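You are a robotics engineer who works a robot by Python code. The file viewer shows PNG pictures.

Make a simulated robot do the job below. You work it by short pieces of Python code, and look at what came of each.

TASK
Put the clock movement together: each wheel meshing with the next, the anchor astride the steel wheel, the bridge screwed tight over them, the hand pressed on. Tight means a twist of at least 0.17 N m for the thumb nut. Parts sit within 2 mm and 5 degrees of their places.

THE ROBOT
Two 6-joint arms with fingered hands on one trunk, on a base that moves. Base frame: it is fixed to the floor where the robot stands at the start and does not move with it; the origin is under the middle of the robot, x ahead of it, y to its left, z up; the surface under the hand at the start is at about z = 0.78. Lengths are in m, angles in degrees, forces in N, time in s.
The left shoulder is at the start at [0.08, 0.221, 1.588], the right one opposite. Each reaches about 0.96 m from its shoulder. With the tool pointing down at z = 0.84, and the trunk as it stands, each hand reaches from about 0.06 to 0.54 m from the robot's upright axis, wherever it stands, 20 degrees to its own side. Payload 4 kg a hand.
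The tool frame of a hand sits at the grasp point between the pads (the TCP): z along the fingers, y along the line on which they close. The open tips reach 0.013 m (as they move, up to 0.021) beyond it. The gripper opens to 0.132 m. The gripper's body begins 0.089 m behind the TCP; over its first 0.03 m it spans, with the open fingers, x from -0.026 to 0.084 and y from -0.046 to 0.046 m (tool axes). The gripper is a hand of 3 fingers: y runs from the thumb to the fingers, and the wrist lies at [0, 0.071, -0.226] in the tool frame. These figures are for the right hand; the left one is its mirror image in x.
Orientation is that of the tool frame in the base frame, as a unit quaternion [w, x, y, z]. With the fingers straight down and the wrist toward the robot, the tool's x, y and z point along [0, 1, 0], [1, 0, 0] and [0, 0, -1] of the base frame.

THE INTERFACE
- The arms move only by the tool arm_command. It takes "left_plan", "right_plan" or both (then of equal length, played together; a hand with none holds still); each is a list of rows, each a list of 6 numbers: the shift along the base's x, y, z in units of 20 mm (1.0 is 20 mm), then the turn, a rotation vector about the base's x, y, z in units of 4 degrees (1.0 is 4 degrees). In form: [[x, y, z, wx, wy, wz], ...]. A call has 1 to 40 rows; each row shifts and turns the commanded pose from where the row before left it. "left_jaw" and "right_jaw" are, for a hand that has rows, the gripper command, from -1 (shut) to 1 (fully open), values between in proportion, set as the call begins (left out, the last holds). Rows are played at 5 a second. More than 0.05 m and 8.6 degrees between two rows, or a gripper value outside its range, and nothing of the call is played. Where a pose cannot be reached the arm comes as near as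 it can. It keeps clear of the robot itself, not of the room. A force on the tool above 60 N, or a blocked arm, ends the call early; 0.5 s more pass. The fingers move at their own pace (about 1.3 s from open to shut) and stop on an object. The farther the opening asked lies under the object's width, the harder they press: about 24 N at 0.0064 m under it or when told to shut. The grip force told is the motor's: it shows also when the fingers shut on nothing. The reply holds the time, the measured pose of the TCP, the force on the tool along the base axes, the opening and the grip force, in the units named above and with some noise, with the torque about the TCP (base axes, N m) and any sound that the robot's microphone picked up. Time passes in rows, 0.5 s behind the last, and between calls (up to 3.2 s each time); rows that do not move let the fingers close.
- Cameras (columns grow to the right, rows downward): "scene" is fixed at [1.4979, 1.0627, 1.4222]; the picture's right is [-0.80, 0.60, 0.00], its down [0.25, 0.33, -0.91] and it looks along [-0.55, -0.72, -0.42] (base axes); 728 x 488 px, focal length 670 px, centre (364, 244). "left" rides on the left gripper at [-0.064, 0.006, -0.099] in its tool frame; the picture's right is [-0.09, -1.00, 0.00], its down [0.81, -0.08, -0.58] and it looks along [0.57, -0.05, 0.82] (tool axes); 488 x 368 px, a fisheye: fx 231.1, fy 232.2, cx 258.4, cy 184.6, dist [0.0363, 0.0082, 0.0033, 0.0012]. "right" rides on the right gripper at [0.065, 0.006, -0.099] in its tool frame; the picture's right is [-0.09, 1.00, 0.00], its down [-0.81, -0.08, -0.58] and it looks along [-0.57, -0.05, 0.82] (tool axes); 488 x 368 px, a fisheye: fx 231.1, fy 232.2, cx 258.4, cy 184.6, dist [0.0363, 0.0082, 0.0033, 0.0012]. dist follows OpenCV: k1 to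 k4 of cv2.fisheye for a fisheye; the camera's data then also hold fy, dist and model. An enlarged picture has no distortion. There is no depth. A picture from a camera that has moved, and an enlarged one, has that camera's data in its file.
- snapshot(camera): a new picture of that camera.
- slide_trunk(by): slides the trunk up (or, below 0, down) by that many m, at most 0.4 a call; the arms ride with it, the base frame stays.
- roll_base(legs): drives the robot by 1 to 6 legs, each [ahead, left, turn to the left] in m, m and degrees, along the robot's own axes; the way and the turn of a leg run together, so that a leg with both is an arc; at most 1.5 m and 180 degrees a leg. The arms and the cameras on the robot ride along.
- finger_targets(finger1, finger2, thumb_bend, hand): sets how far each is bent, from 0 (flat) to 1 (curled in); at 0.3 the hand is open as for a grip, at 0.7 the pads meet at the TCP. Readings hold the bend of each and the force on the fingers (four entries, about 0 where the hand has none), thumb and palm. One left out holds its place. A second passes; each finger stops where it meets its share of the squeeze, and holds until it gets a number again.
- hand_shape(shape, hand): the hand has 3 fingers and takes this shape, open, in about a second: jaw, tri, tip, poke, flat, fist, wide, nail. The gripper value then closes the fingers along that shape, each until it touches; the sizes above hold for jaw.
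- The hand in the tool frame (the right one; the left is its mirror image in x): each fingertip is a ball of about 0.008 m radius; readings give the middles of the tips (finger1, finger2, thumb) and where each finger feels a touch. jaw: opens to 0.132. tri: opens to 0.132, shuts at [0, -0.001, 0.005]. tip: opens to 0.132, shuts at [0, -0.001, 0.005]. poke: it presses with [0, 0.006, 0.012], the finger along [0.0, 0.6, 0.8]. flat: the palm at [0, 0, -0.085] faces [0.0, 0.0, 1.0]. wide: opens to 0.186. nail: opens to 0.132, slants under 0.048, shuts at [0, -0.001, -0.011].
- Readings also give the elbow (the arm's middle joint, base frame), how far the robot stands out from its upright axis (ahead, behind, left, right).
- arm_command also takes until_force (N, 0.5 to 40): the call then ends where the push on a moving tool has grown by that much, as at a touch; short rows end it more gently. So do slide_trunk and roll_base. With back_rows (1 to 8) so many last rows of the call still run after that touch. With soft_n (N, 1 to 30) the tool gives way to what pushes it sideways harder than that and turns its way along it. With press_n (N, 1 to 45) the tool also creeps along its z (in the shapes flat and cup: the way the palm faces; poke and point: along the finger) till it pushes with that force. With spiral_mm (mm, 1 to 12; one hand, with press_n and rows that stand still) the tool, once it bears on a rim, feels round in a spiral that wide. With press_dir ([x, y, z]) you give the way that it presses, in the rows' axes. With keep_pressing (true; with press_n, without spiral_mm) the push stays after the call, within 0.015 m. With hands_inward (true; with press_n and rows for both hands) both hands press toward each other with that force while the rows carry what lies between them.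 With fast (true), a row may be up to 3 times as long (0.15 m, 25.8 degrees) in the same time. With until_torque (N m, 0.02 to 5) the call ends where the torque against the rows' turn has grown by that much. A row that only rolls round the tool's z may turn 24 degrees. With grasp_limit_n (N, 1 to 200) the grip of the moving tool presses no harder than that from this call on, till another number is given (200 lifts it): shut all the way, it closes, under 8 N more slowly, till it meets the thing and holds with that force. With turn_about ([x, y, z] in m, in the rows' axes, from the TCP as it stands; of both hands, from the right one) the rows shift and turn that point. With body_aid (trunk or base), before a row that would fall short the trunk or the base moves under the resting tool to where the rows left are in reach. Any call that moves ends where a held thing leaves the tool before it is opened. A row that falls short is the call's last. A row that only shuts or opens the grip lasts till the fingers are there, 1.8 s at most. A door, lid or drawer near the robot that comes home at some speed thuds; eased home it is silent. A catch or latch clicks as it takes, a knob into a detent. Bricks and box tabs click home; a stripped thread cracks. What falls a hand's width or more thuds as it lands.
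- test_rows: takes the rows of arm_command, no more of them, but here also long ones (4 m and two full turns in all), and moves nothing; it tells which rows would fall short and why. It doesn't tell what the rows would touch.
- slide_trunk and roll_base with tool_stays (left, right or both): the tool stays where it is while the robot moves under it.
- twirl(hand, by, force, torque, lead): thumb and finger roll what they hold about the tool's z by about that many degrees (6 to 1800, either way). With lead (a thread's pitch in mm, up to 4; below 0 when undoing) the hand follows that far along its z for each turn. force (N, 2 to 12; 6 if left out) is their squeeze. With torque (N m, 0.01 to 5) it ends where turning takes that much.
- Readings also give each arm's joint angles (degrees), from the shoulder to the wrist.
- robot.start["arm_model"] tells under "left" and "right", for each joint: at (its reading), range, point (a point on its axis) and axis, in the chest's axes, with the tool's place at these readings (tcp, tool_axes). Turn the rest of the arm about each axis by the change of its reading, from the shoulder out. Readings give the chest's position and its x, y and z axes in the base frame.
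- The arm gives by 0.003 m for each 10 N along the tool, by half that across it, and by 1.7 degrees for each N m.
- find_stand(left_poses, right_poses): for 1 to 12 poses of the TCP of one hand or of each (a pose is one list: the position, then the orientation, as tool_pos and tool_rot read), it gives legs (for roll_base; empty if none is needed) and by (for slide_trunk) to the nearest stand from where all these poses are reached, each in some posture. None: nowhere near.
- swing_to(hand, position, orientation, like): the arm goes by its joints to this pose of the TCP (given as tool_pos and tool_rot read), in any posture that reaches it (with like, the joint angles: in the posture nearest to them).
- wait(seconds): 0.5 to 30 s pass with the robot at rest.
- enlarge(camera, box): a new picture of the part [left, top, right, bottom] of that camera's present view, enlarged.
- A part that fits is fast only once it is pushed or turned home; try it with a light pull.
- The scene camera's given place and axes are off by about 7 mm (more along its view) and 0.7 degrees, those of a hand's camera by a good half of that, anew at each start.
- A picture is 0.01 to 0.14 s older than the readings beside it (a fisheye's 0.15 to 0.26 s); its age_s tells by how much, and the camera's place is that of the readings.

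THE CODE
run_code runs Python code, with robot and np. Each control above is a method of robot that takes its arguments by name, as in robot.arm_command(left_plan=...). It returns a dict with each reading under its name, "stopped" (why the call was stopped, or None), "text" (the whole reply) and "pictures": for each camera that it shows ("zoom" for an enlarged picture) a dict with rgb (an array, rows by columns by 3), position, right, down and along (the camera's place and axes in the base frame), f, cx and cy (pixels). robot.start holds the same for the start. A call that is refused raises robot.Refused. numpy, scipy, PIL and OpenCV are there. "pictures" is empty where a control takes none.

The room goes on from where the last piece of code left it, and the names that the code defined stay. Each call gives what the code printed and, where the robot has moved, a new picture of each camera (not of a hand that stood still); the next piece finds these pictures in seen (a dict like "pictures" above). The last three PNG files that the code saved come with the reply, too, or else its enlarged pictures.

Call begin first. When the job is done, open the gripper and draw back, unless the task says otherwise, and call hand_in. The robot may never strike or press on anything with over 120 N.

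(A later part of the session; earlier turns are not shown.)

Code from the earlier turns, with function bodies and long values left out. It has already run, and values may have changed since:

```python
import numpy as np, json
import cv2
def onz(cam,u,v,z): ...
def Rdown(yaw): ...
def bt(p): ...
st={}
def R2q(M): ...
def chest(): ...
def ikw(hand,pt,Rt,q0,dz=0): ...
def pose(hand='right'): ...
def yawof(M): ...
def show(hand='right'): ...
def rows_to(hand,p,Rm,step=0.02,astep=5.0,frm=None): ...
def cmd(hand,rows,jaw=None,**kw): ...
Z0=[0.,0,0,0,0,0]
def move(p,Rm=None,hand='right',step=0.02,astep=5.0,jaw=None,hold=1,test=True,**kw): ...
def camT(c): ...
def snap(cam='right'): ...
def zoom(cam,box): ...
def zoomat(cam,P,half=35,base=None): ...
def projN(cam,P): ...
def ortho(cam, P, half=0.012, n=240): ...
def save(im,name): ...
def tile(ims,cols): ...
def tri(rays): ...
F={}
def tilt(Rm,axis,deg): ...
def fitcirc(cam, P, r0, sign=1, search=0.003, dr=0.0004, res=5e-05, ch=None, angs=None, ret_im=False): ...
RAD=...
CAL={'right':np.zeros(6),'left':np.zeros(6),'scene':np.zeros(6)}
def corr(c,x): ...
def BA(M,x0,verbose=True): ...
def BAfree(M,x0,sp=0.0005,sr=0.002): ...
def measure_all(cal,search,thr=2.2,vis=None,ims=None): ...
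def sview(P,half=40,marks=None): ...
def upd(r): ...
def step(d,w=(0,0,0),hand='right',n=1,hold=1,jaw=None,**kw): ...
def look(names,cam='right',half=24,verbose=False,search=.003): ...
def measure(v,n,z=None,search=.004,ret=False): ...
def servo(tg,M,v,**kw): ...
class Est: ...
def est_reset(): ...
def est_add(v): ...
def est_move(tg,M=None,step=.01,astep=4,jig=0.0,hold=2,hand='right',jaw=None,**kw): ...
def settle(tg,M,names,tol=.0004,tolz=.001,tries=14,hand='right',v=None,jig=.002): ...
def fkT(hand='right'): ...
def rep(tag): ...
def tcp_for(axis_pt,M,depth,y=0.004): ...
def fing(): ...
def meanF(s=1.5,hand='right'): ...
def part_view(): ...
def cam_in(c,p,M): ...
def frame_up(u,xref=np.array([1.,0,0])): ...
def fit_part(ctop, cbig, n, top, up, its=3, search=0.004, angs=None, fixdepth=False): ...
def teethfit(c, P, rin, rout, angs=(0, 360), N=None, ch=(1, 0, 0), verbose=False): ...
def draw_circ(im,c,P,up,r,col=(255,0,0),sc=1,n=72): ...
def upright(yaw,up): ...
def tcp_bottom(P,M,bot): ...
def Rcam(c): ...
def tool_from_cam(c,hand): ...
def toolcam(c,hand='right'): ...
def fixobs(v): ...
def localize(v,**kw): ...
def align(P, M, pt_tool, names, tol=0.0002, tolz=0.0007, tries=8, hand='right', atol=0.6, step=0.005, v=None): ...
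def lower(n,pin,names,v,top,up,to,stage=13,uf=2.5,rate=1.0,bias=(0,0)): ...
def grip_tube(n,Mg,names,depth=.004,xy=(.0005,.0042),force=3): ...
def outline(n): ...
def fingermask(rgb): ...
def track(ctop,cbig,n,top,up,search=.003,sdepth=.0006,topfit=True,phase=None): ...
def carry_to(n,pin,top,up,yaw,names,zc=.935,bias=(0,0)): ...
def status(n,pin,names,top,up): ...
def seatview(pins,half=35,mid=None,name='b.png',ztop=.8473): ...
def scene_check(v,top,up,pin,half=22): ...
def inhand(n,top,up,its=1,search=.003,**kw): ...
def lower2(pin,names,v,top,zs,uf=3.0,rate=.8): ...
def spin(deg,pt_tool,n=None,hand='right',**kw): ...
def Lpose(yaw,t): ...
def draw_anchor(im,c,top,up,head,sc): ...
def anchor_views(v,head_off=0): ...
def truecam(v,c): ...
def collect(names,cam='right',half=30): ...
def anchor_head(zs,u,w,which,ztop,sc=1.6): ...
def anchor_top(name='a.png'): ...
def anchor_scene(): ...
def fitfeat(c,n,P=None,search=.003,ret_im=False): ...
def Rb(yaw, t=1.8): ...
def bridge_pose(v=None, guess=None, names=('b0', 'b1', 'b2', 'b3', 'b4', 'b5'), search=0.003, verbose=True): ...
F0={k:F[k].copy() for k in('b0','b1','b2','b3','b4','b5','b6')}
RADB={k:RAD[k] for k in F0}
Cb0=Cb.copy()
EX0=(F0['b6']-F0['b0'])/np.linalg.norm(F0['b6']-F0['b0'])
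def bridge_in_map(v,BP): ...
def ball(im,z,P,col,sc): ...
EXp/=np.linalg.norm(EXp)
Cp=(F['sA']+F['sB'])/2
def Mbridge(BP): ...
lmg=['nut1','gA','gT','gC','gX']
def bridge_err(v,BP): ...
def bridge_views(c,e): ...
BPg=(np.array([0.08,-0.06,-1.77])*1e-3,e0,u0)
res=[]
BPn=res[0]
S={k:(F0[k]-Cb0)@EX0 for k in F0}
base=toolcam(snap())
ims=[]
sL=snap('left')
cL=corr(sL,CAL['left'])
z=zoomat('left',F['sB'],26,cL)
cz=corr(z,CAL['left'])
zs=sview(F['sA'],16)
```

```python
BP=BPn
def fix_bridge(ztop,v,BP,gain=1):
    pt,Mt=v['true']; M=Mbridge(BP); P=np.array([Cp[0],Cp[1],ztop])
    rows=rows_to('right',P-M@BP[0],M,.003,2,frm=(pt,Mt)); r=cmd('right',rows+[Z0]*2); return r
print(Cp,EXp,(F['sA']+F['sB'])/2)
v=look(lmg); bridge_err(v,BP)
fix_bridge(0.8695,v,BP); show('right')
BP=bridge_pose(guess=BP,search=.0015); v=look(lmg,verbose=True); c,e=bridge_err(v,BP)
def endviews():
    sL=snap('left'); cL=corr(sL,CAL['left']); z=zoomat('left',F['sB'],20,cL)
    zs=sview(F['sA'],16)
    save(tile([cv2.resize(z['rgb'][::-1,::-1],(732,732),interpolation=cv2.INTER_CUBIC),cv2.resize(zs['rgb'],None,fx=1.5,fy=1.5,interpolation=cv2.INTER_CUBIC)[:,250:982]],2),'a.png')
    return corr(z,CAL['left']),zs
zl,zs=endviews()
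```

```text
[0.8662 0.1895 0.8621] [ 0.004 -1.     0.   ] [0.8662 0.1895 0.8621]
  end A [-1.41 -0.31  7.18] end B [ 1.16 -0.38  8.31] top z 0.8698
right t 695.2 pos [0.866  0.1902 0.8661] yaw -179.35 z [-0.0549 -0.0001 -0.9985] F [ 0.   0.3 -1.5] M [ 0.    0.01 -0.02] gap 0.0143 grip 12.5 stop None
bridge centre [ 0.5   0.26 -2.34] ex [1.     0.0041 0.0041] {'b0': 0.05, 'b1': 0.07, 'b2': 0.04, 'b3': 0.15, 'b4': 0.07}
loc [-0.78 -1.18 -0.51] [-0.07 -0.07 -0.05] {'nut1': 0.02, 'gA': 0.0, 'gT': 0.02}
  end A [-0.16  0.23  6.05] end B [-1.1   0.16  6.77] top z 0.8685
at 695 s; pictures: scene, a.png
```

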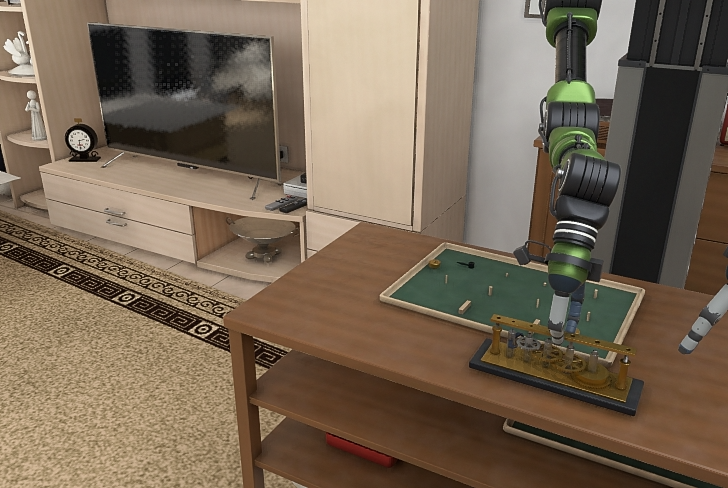

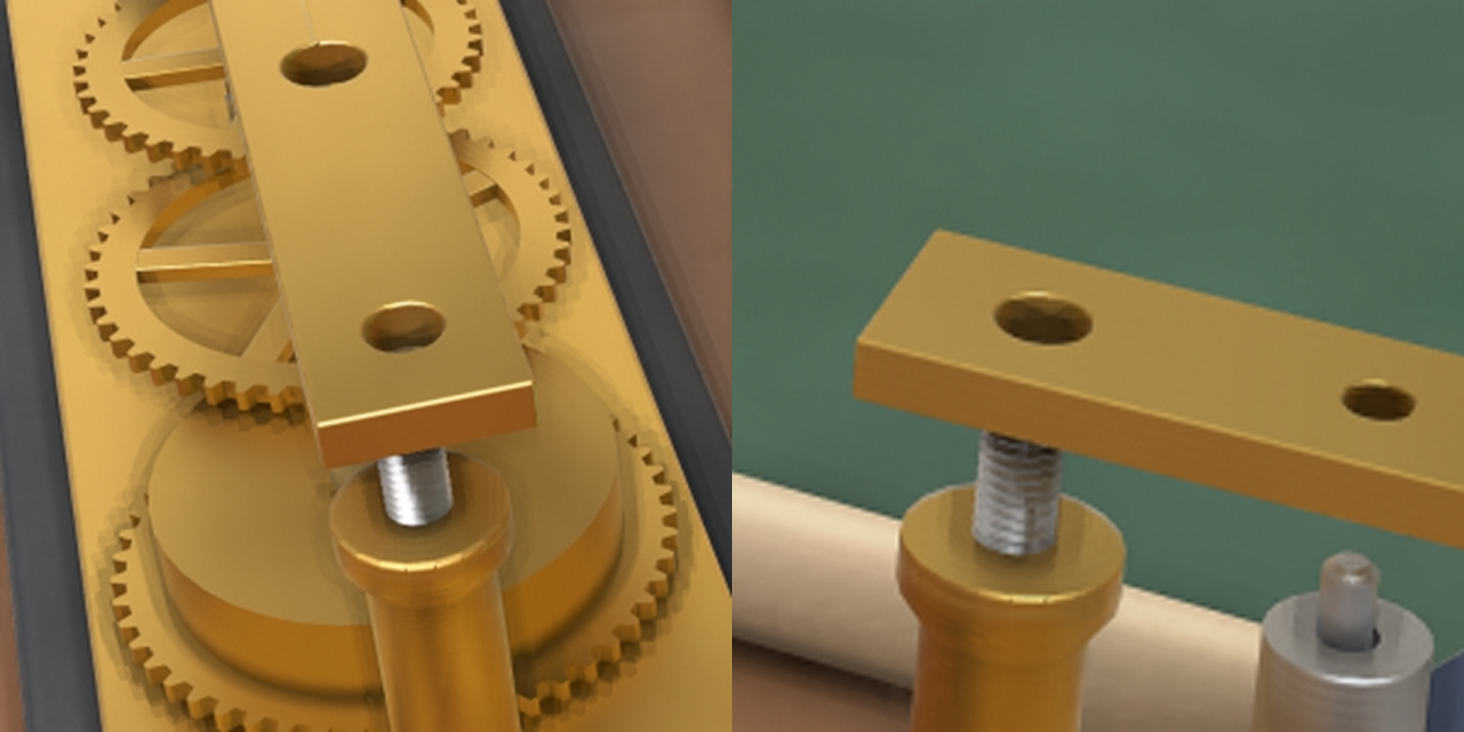

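```python
def berr(v,BP):
    c,e,u=bridge_in_map(v,BP); return (c+e*.0996-F['sA']),(c-e*.0996-F['sB']),c[2]
def servo_bridge(ztop,tol=.0003,tries=6,v=None):
    global BP
    for i in range(tries):
        if v is None or i:
            BP=bridge_pose(guess=BP,search=.0015,verbose=False); v=look(lmg)
        bridge_err(v,BP); a,b,z=berr(v,BP)
        if max(np.hypot(*a[:2]),np.hypot(*b[:2]))<tol: return v
        if i==tries-1: break
        m=(a+b)/2; yaw=np.degrees((a[0]-b[0])/.1992)   # +a at end A (low l) means +yaw
        step([-m[0]*1e3,-m[1]*1e3,0],(0,0,-yaw),hold=2)
    print('not within tol'); return v
v=servo_bridge(.8685,v=v); show('right'); print(BP)
zl,zs=endviews()
```

```text
end A [-0.16  0.23  6.05] end B [-1.1   0.16  6.77] top z 0.8685
  end A [ 1.6  -0.12  6.97] end B [ 0.15 -0.19  7.52] top z 0.8693
  end A [-0.18 -0.76  6.85] end B [-0.16 -0.83  7.2 ] top z 0.8691
  end A [-0.49  0.29  7.22] end B [-0.45  0.23  7.51] top z 0.8694
  end A [-0.41  0.42  7.3 ] end B [-0.43  0.36  7.59] top z 0.8695
  end A [-0.39  0.31  7.2 ] end B [-0.39  0.25  7.5 ] top z 0.8694
not within tol
right t 699.0 pos [0.8668 0.1883 0.8678] yaw -179.70 z [-0.0532  0.0012 -0.9986] F [ 0.7  0.4 -2.6] M [-0.    0.02 -0.01] gap 0.0143 grip 12.0 stop None
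(array([ 0.0005,  0.0002, -0.0023]), array([1.    , 0.0005, 0.0021]), array([ 0.0021,  0.0555, -0.9985]))
at 699 s; pictures: scene, a.png
```

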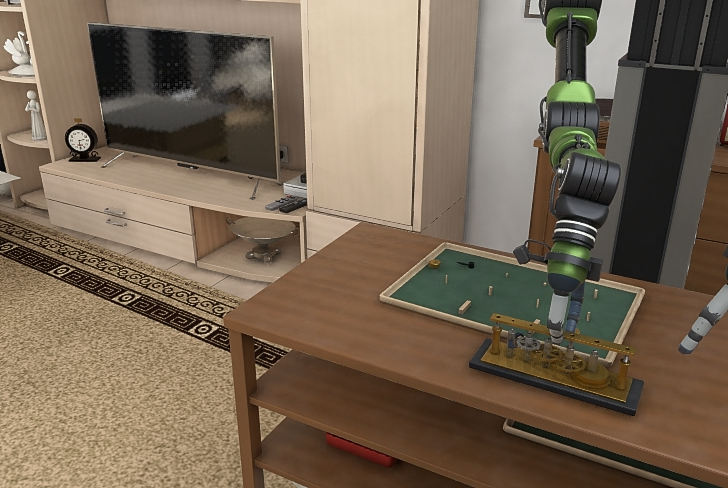

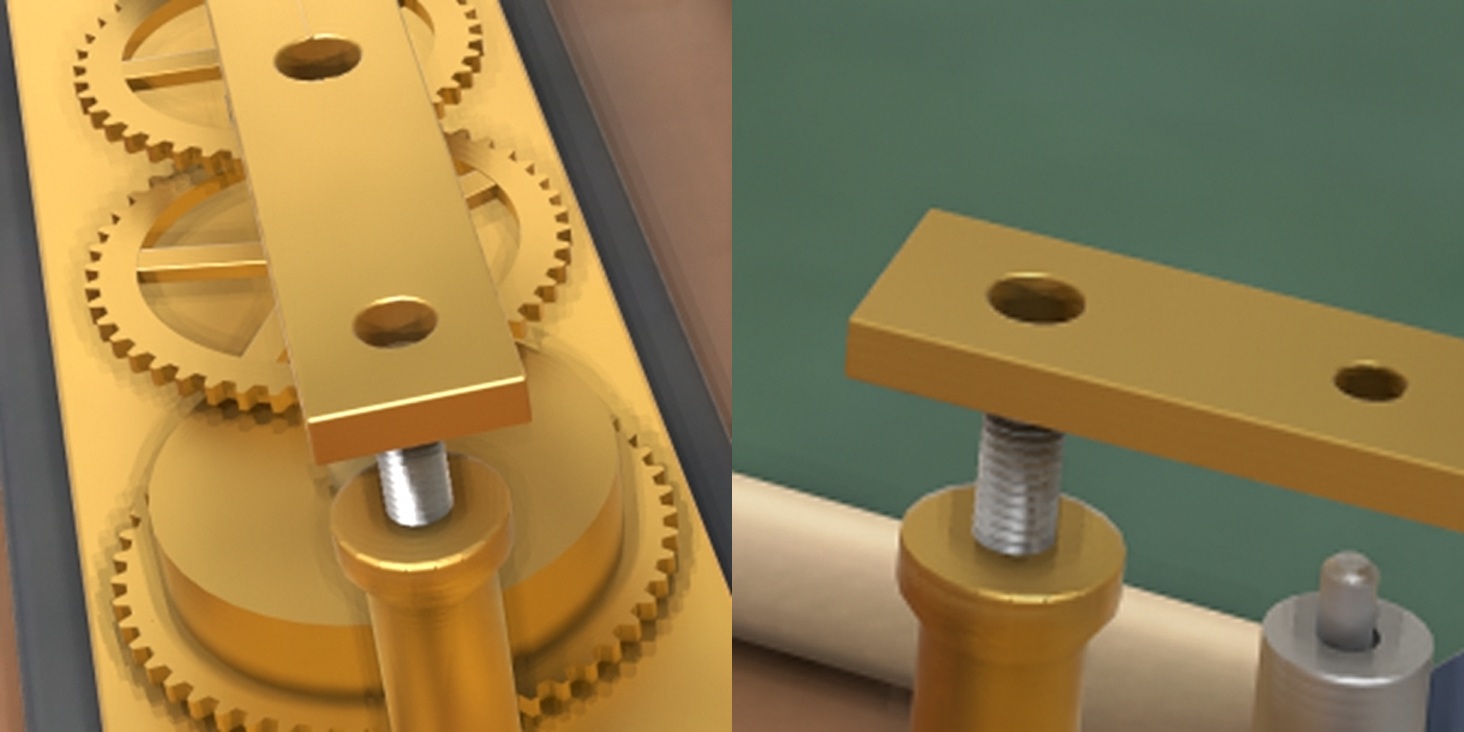

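```python
r=step([0.3,-0.25,-6],n=8,hold=2,until_force=3); show('right'); print(r['text'][:600])
BP=bridge_pose(guess=BP,search=.0015); v=look(lmg); bridge_err(v,BP)
zl,zs=endviews()
```

```text
right t 701.1 pos [0.8666 0.1899 0.8613] yaw -179.70 z [-0.0532  0.0012 -0.9986] F [-0.4  0.1 -1.8] M [-0.01  0.04  0.  ] gap 0.0143 grip 11.6 stop None
time: 701.1
left_tool_pos: [0.6122, 0.7107, 0.9249]
left_tool_rot: [-0.092, -0.697, 0.705, -0.091]
left_wrist_force: [0.4, -0.4, 0.0]
left_mean force: [-0.04, -0.12, -0.3]
left_moment: [-0.03, 0.02, 0.02]
left_finger_gap: 0.1321
left_grasp_force: 0.1
left_shape: jaw
left_bend: [0.3, 0.3, 0.3]
left_finger forces: [0.0, 0.0, 0.1, 0.0, 0.0, 0.1]
left_fingertips: [[-0.0119, 0.074, 0.0052], [0.0127, 0.0739, 0.0051], [0.0003, -0.075, 0.0035]]
left_joint angles: [4.0, 43.6, 0.0, 66.0, 29.5, -78.7, 158.7]
left_elbow: [0.2421, 0.6028, 1.0661]
right_tool_pos: [0.7126, 0.5284, 0.8613]
right_tool_rot: [0.
bridge centre [ 0.52  0.25 -2.37] ex [1.     0.0006 0.0035] {'b0': 0.05, 'b1': 0.06, 'b2': 0.05, 'b3': 0.15, 'b4': 0.08}
  end A [0.29 0.08 0.54] end B [0.47 0.02 1.21] top z 0.8629
at 701 s; pictures: scene, right, a.png
```

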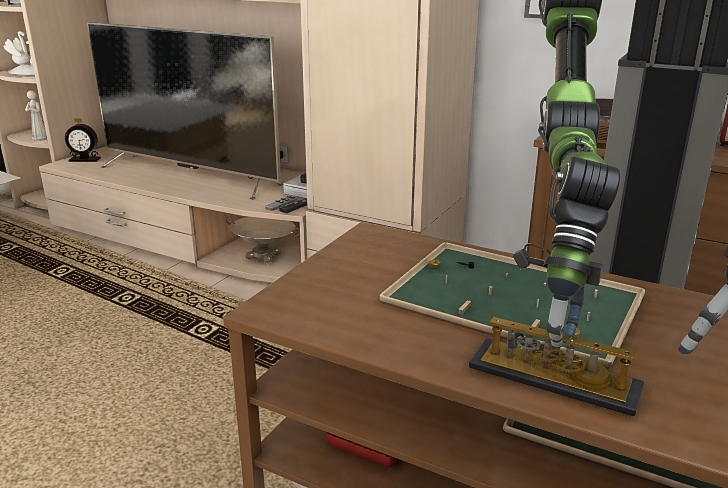

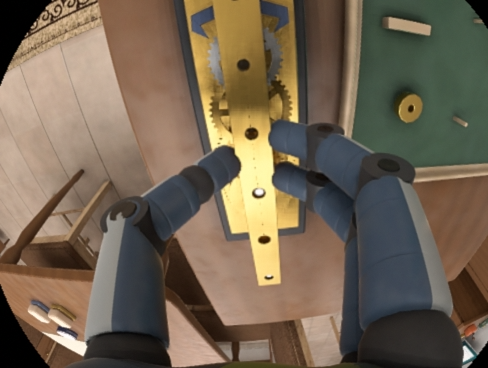

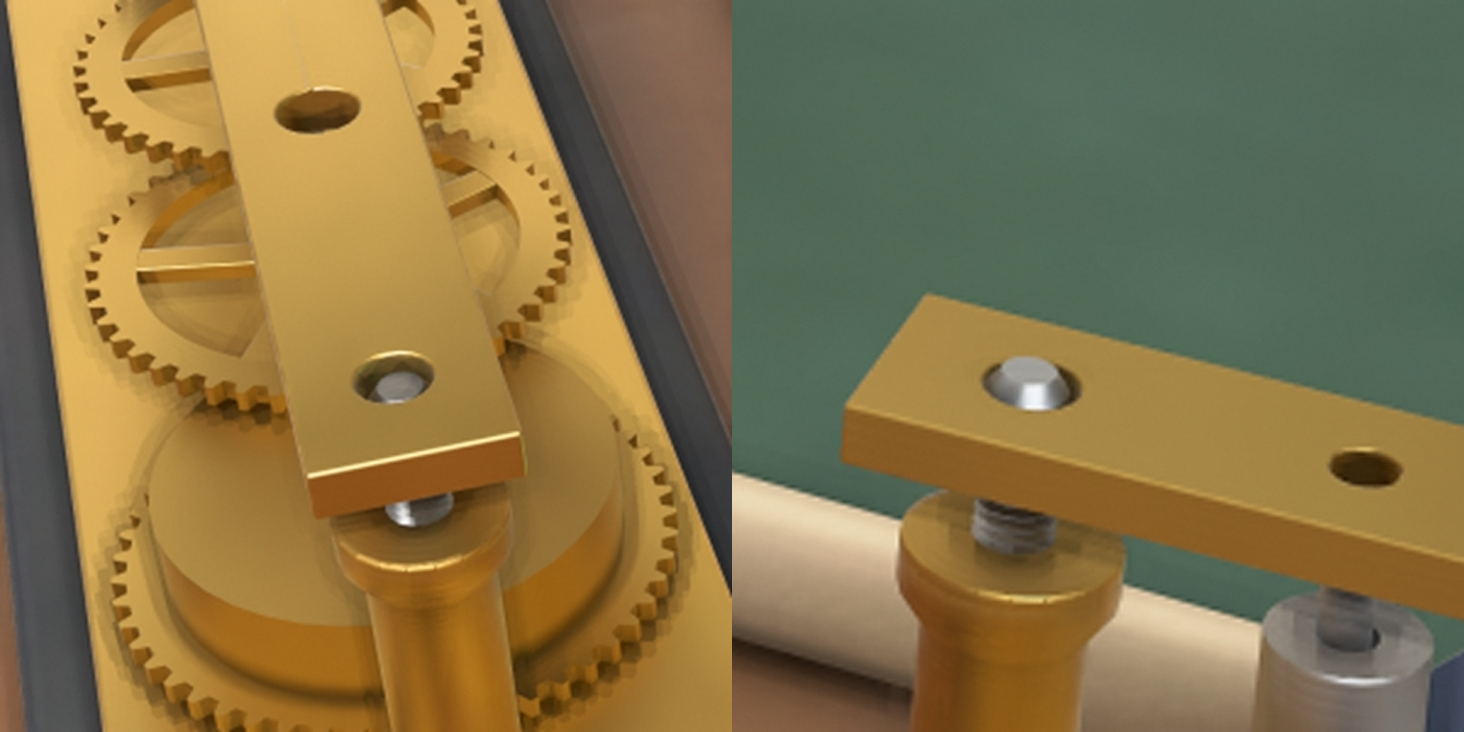

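```python
r=step([-0.3,0,-6],n=8,hold=2,until_force=3); show('right')
BP=bridge_pose(guess=BP,search=.0015); v=look(lmg); bridge_err(v,BP)
zl,zs=endviews()
```

```text
right t 703.3 pos [0.8667 0.1892 0.8536] yaw -179.70 z [-0.0532  0.0012 -0.9986] F [ 0.8 -0.1 -0.8] M [ 0.03 -0.01  0.01] gap 0.0143 grip 11.9 stop None
bridge centre [ 0.47  0.22 -2.27] ex [1.     0.0001 0.0027] {'b0': 0.06, 'b1': 0.1, 'b2': 0.02, 'b3': 0.16, 'b4': 0.08}
  end A [-0.14 -0.07 -6.52] end B [-0.17 -0.13 -5.91] top z 0.8558
at 703 s; pictures: scene, right, a.png
```

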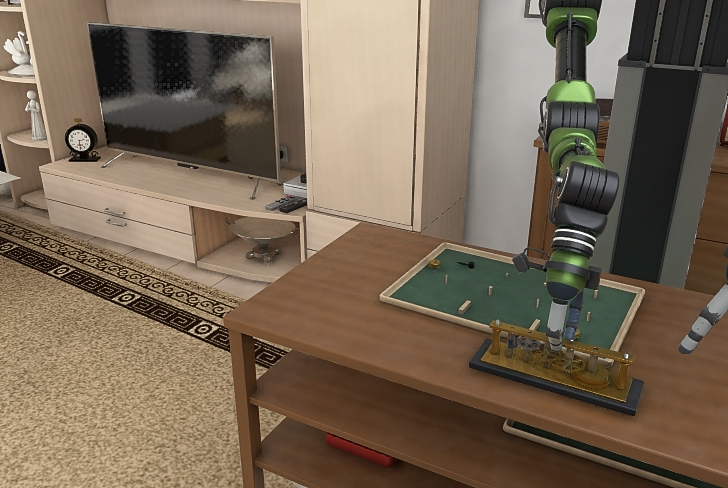

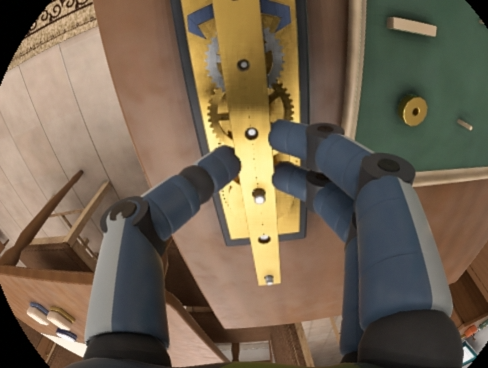

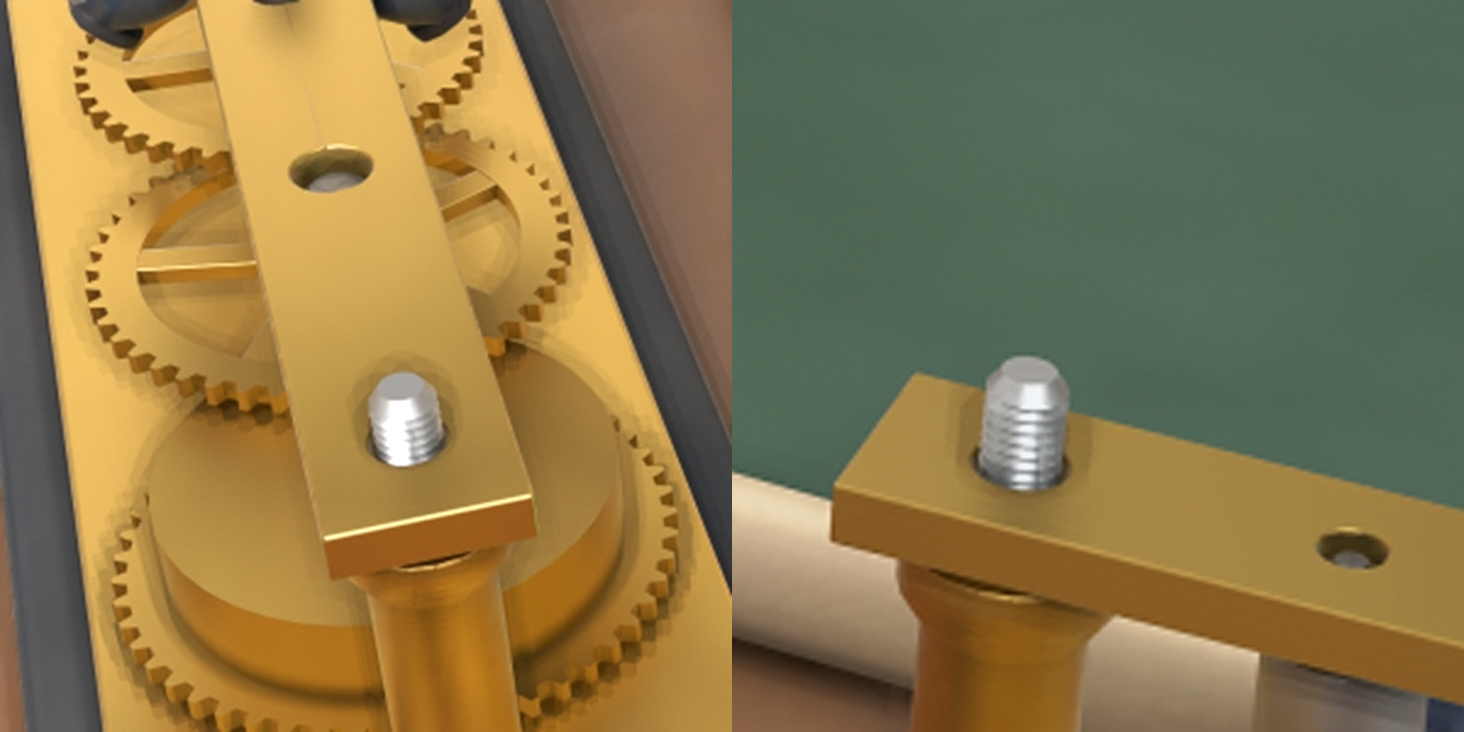

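```python
r=step([0,0,-4.5],n=9,hold=2,until_force=3); show('right'); print(meanF(st,'right'))
BP=bridge_pose(guess=BP,search=.0015); v=look(lmg); bridge_err(v,BP)
zl,zs=endviews()
```

```text
STOPPED stopped in row 11 (right hand): the force on the tool changed by as much as was asked; the commanded pose now lies on the row's line, as far along as the tool got
right t 706.0 pos [0.8673 0.1895 0.8522] yaw -179.70 z [-0.0532  0.0012 -0.9986] F [ 0.6 -0.3 -1.1] M [-0.04 -0.02  0.02] gap 0.0145 grip 12.4 stop stopped in row 11 (right hand): the force on the tool changed by as much as was asked; the commanded pose now lies on the row's line, as far along as the tool got
Traceback (most recent call last):
  File "code109", line 1, in <module>
    r=step([0,0,-4.5],n=9,hold=2,until_force=3); show('right'); print(meanF(st,'right'))
                                                                      ~~~~~^^^^^^^^^^^^
  File "code42", line 2, in meanF
    r=upd(robot.wait(seconds=s)); return tb(r[hand+'_mean force'])
          ~~~~~~~~~~^^^^^^^^^^^
Refused: {"stopped": "stopped in row 11 (right ha is not a number from 0.5 to 30
at 706 s; pictures: scene
```

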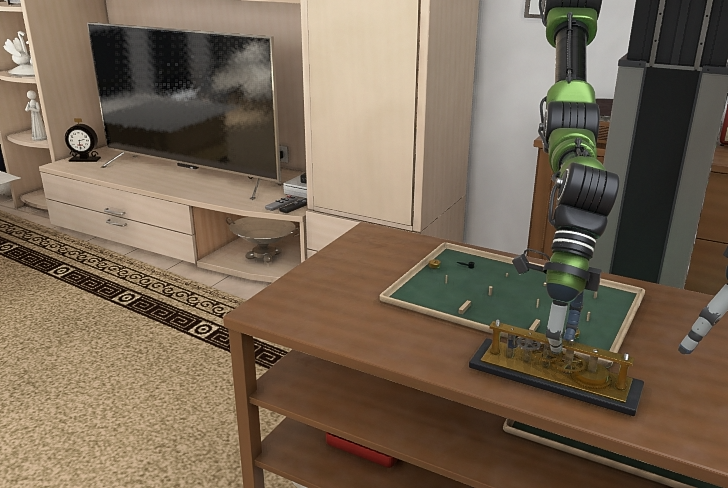

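```python
print(meanF(1,'right'))
BP=bridge_pose(guess=BP,search=.0015); v=look(lmg); bridge_err(v,BP)
zl,zs=endviews()
```

```text
[-0.6671  0.0038 -0.22  ]
bridge centre [ 0.53  0.   -2.58] ex [ 1.      0.0018 -0.0064] {'b0': 0.06, 'b1': 0.08, 'b2': 0.02, 'b3': 0.16, 'b4': 0.1}
  end A [ 0.15 -0.14 -7.59] end B [ 0.37 -0.2  -8.44] top z 0.8540
at 707 s; pictures: scene, a.png
```

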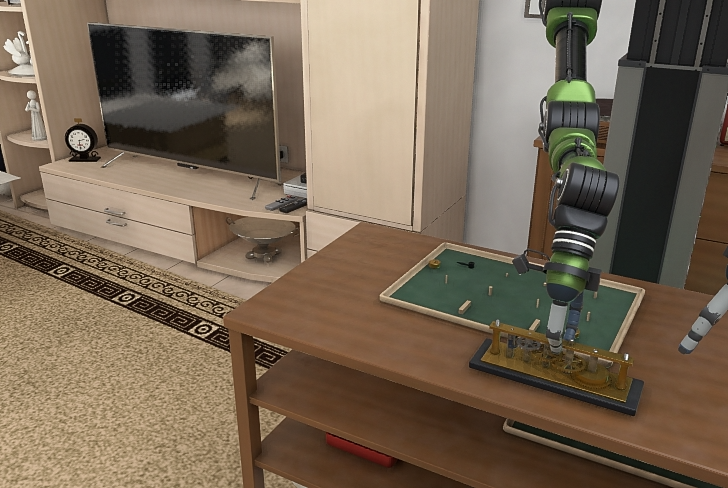

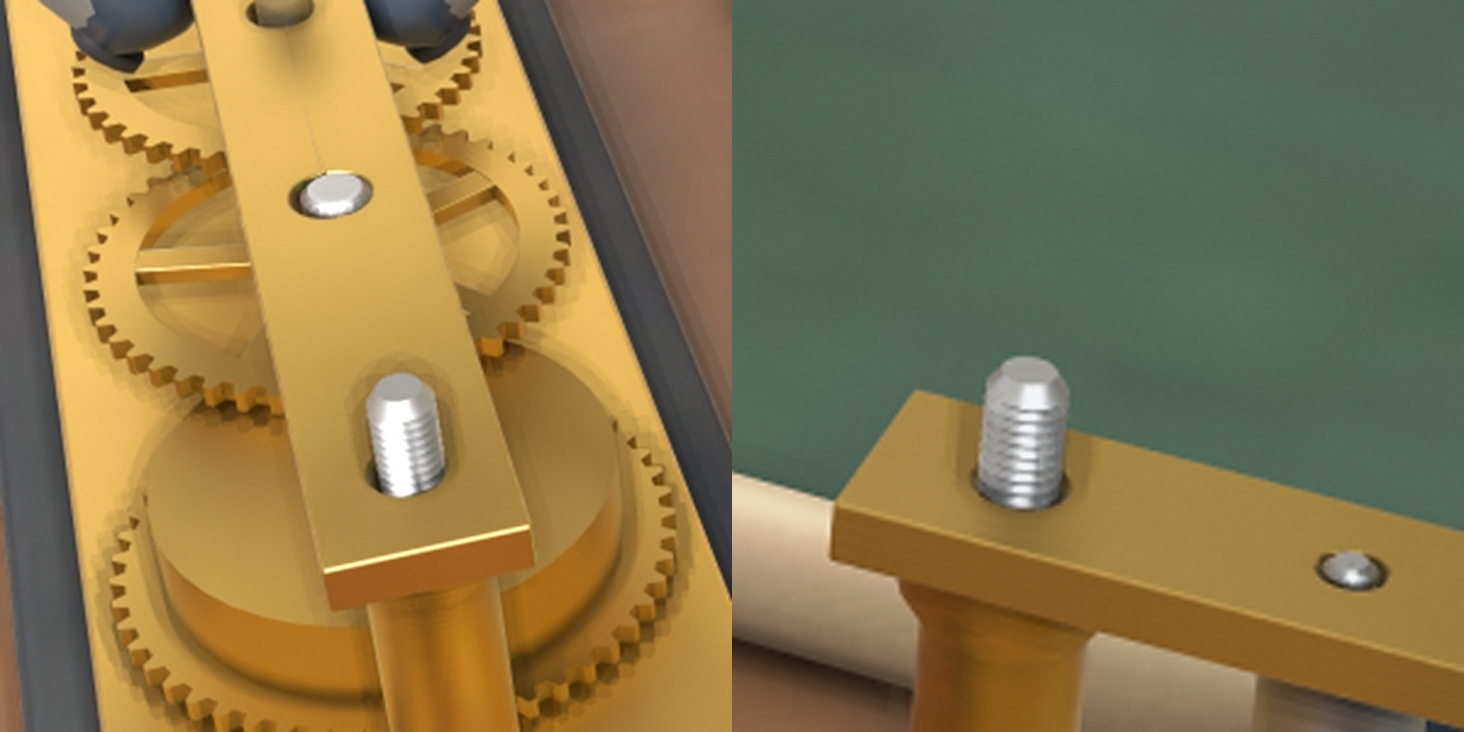

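```python
r=cmd('right',[Z0]*4,jaw=-0.6); show('right'); fing()
r=step([0,0,40],n=8,hold=1,until_force=4); show('right')
zl,zs=endviews()
```

```text
right t 708.6 pos [0.8677 0.1897 0.8519] yaw -179.70 z [-0.0532  0.0012 -0.9986] F [-0.4  0.9  1.1] M [ 0.05 -0.    0.04] gap 0.0263 grip 0.0 stop None
gap 0.0263 grip 0.0 tips [[11.8, 20.6, 5.2], [-12.3, 20.7, 5.0], [0.3, -22.2, 4.0]] F [0.0, 0.0, 0.1, 0.0, 0.1, 0.0] touch [[11.6, 7.4, 3.8], [-12.4, 7.1, 4.0], [0.5, -10.3, 3.7]]
right t 710.8 pos [0.8682 0.1897 0.8912] yaw -179.70 z [-0.0532  0.0012 -0.9986] F [-0.2  0.4  0.1] M [-0.01 -0.01 -0.04] gap 0.0266 grip 0.0 stop None
at 711 s; pictures: scene, right, a.png
```

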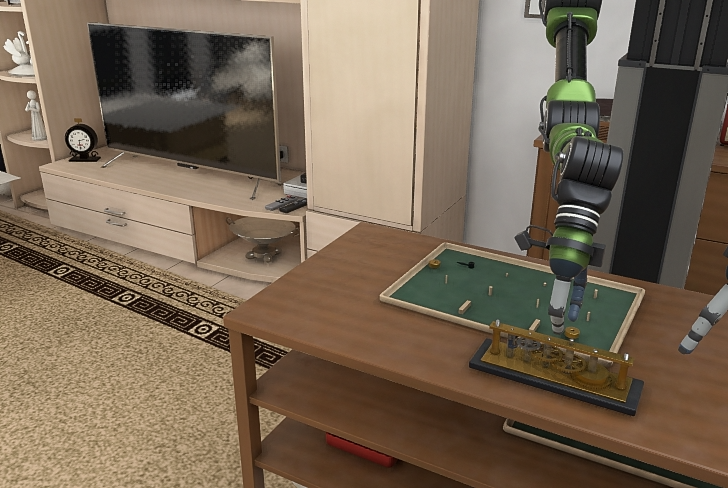

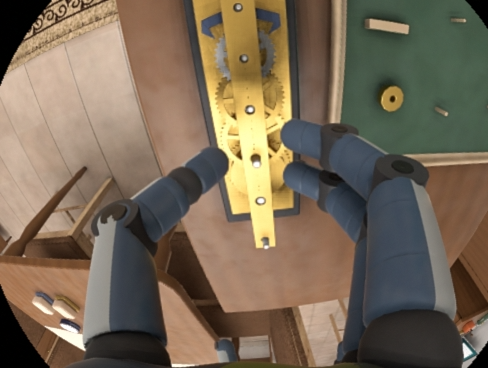

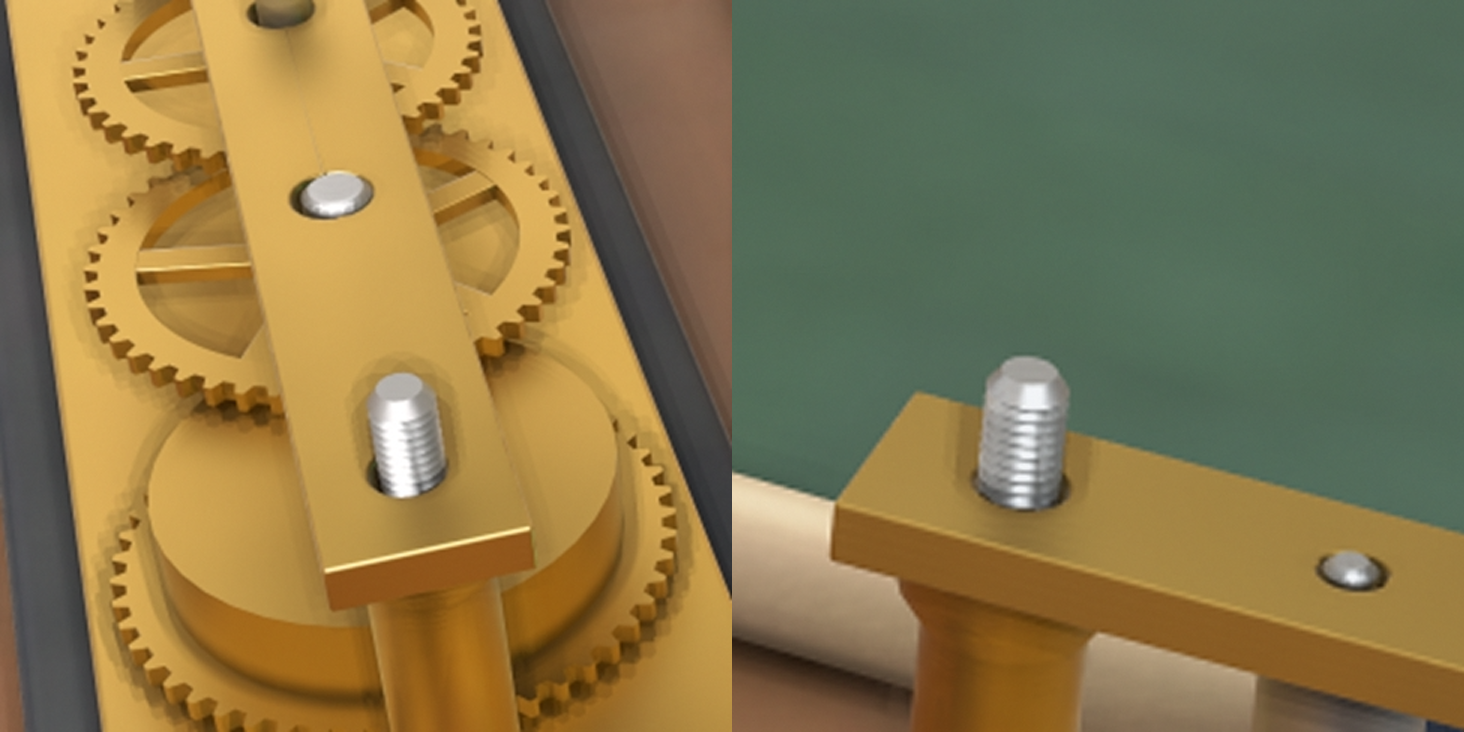

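```python
z1=sview(np.array([0.866,0.14,0.835]),32); z2=sview(np.array([0.866,0.245,0.835]),32)
save(tile([z1['rgb'],z2['rgb']],2),'a.png')
z1=sview(F['nut1'],12); z2=sview(F['nut2'],12)
zr=zoomat('right',F['nut1'],24,corr(snap('right'),CAL['right'])); zl=zoomat('left',F['nut1'],16,corr(snap('left'),CAL['left']))
save(tile([z1['rgb'][:,120:608],z2['rgb'][:,120:608],zr['rgb'],zl['rgb'][::-1,::-1]],2),'b.png')
print({k:F[k] for k in F}, RAD)
```

```text
{'b3': array([0.7447, 0.0647, 0.8037]), 'b4': array([0.7458, 0.0956, 0.8036]), 'b5': array([0.7468, 0.1245, 0.8036]), 'b6': array([0.7477, 0.149 , 0.8036]), 'nut1': array([0.7356, 0.1864, 0.8018]), 'anchor': array([0.6627, 0.1052, 0.8345]), 'third': array([0.6657, 0.1992, 0.8345]), 'b0': array([ 0.7406, -0.0504,  0.8039]), 'b1': array([ 0.7422, -0.0061,  0.8039]), 'b2': array([0.7435, 0.0309, 0.8038]), 'barrel': array([0.6004, 0.0066, 0.8344]), 'center': array([0.5706, 0.1927, 0.8344]), 'p2': array([0.8664, 0.1432, 0.8525]), 'p3': array([0.8662, 0.174 , 0.8526]), 'p4': array([0.866 , 0.2078, 0.8613]), 'p5': array([0.8659, 0.2446, 0.8529]), 'sB': array([0.8658, 0.2891, 0.8621]), 'p3f': array([0.8659, 0.172 , 0.8057]), 'p4f': array([0.8666, 0.2068, 0.8018]), 'p5f': array([0.8654, 0.2424, 0.8038]), 'p1': array([0.8665, 0.1143, 0.8526]), 'sA': array([0.8666, 0.0899, 0.862 ]), 'steel': array([ 0.6558, -0.0849,  0.8344]), 'nut2': array([ 0.5997, -0.1353,  0.8017]), 'hand': array([ 0.5617, -0.0683,  0.8   ]), 'gA': array([0.6624, 0.1044, 0.8065]), 'gT': array([0.6658, 0.1992, 0.8064]), 'gC': array([0.571 , 0.1925, 0.8066]), 'gX': array([0.659 , 0.0099, 0.8064]), 'gS': array([ 0.6558, -0.0849,  0.8057])} {'nut1': 0.0034, 'p1': 0.002, 'p2': 0.002, 'p3': 0.0025, 'p4': 0.003, 'p5': 0.0035, 'sA': 0.002, 'sB': 0.002, 'nut2': 0.0034, 'gA':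 0.0015, 'gT': 0.002, 'gC': 0.0025, 'gX': 0.003, 'gS': 0.0015}
at 711 s; pictures: a.png, b.png
```

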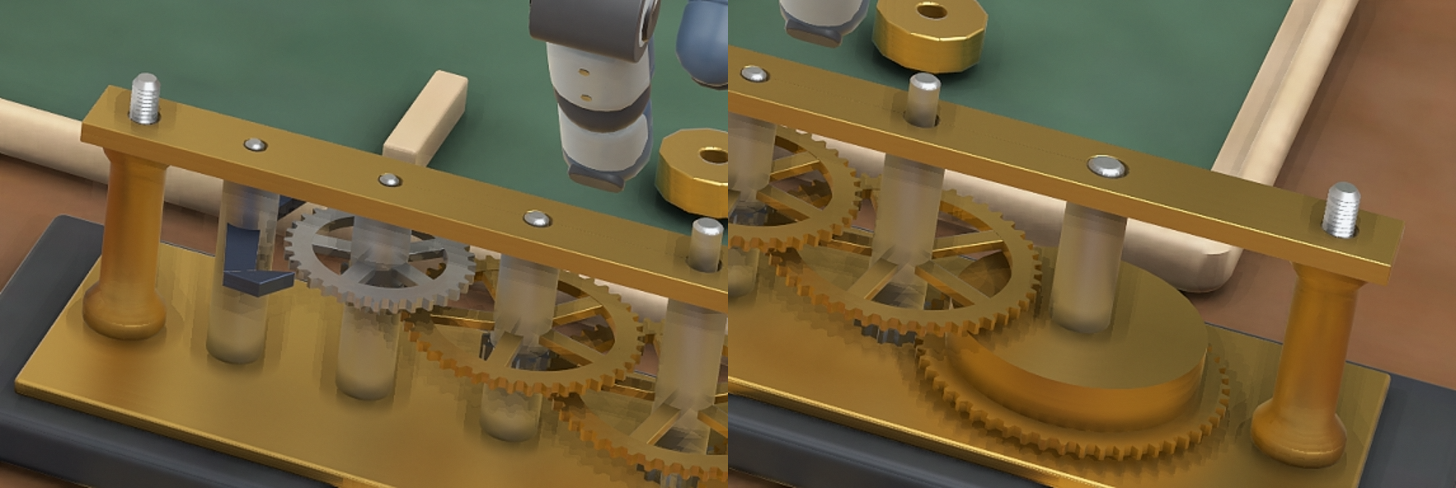

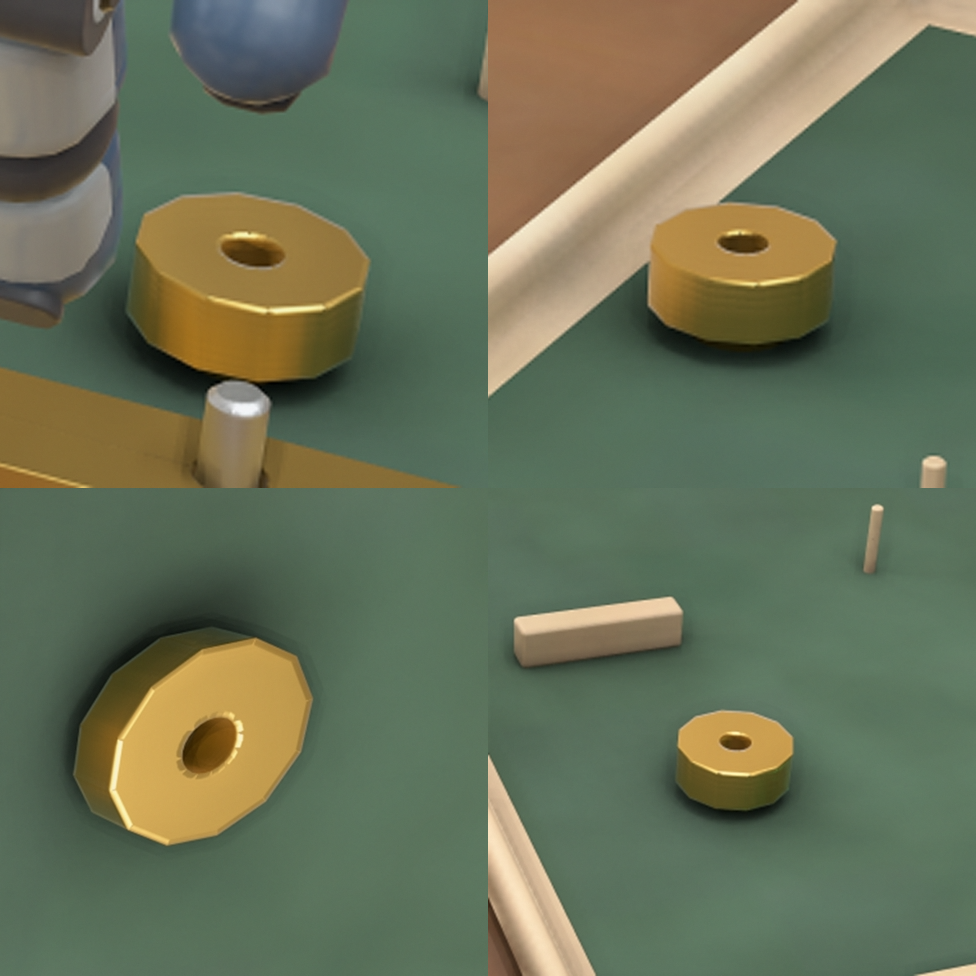

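```python
move([0.80,0.19,0.93],Rdown(172),grasp_limit_n=200); show('right')
r=upd(robot.hand_shape(shape='tip',hand='right')); fing(); print(r['right_bend'])
for j in (-0.4,-0.62,-0.8,-1):
    r=cmd('right',[Z0]*6,jaw=j); fing(); print(r['right_bend'])
    if j==-0.62: s1=snap('right'); zs=sview(pose('right')[0],30)
save(tile([cv2.resize(s1['rgb'],(647,488)),zs['rgb'][:,40:687]],2),'a.png')
r=cmd('right',[Z0]*4,jaw=-0.4)
```

```text
right t 712.1 pos [0.7985 0.19   0.9275] yaw 171.65 z [ 0.0018  0.001  -1.    ] F [-0.2 -0.8 -0.4] M [-0.04 -0.02  0.02] gap 0.0266 grip 0.1 stop None
gap 0.1298 grip 0.1 tips [[12.4, 71.6, 5.4], [-12.3, 71.7, 6.4], [-0.5, -73.1, 5.3]] F [0.1, 0.0, 0.0, 0.0, 0.1, 0.1] touch [[11.6, 7.4, 3.8], [-12.4, 7.1, 4.0], [0.5, -10.3, 3.7]]
[0.31, 0.31, 0.31]
gap 0.0396 grip 0.1 tips [[11.8, 27.0, 4.6], [-12.0, 28.1, 5.4], [0.5, -29.6, 3.3]] F [0.0, 0.0, 0.0, 0.1, 0.0, 0.0] touch [[11.6, 7.4, 3.8], [-12.4, 7.1, 4.0], [0.5, -10.3, 3.7]]
[0.58, 0.58, 0.58]
gap 0.0242 grip 0.2 tips [[11.9, 19.6, 5.2], [-11.4, 19.9, 3.9], [0.3, -20.9, 3.9]] F [0.0, 0.0, 0.1, 0.0, 0.0, 0.0] touch [[11.6, 7.4, 3.8], [-12.4, 7.1, 4.0], [0.5, -10.3, 3.7]]
[0.63, 0.63, 0.63]
gap 0.0143 grip 0.0 tips [[11.7, 15.3, 5.1], [-11.3, 13.8, 4.3], [-0.9, -16.8, 3.7]] F [0.1, 0.0, 0.0, 0.1, 0.0, 0.0] touch [[11.6, 7.4, 3.8], [-12.4, 7.1, 4.0], [0.5, -10.3, 3.7]]
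[0.66, 0.66, 0.66]
gap 0.0 grip 24.2 tips [[12.1, 1.4, 3.4], [-11.7, 1.2, 4.0], [0.1, -1.3, 0.7]] F [0.0, 0.1, 0.0, 0.0, 0.1, 0.0] touch [[11.6, 7.4, 3.8], [-12.4, 7.1, 4.0], [0.5, -10.3, 3.7]]
[0.73, 0.73, 0.73]
at 723 s; pictures: scene, right, a.png
```

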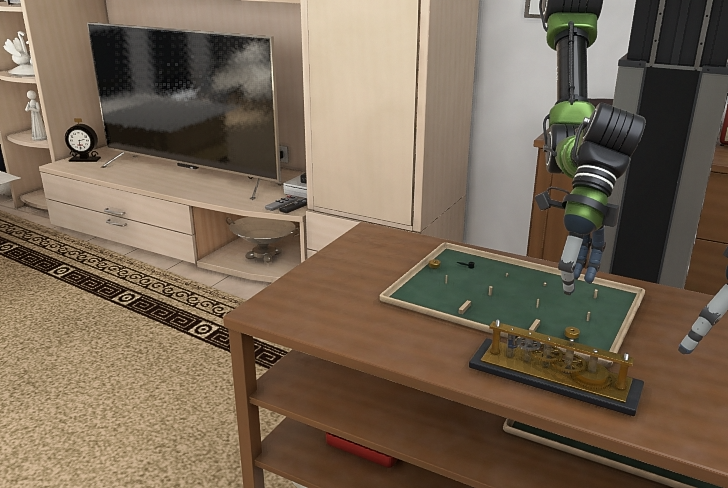

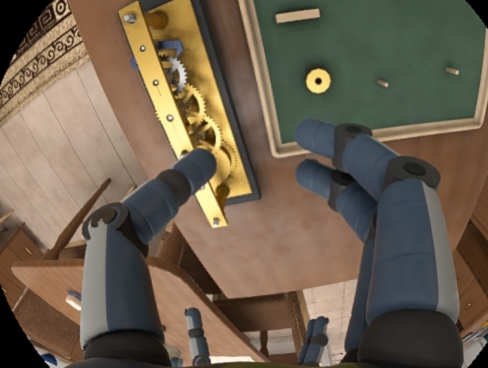

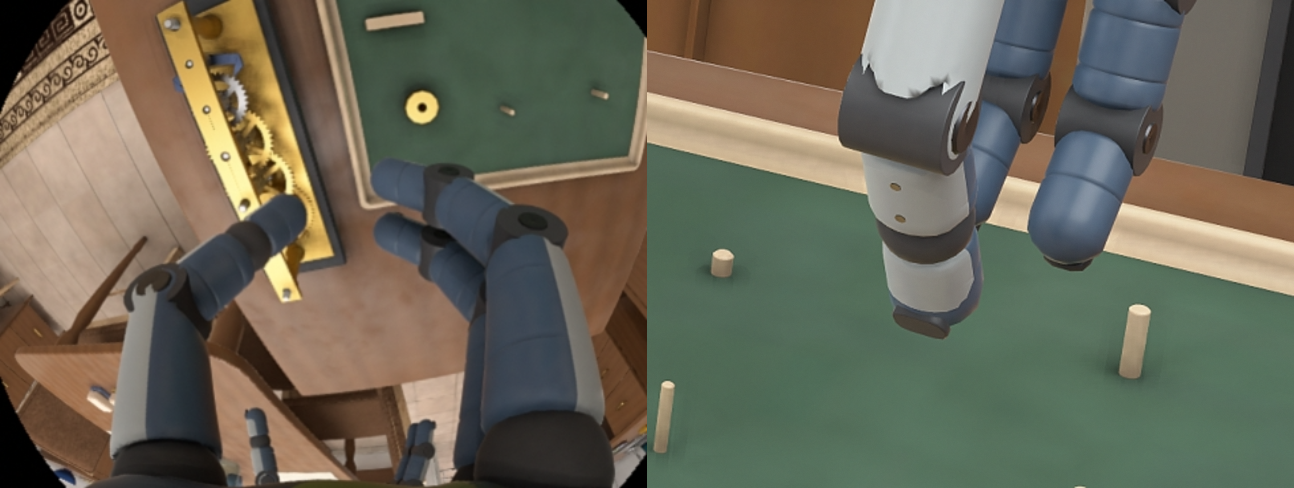

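```python
Mn=Rdown(168)
move([0.7356+.0015,0.1864,0.85],Mn); show('right')
v=look(['nut1','gA','gT','gC','p2','p3','p4','p5','sB'],verbose=True); print(v['true'][0])
```

```text
right t 725.0 pos [0.7384 0.1859 0.8518] yaw 168.46 z [ 0.0036  0.0018 -1.    ] F [-0.4  0.2 -0.8] M [ 0.02 -0.02 -0.01] gap 0.0397 grip 0.0 stop None
loc [-0.68 -0.42  0.76] [0.03 0.02 0.  ] {'nut1': 0.02, 'gT': 0.02, 'gC': 0.01, 'sB': 0.01}
[0.7384 0.1861 0.8528]
at 725 s; pictures: scene, right, 2730_zoom.png, 2731_zoom.png, 2732_zoom.png
```

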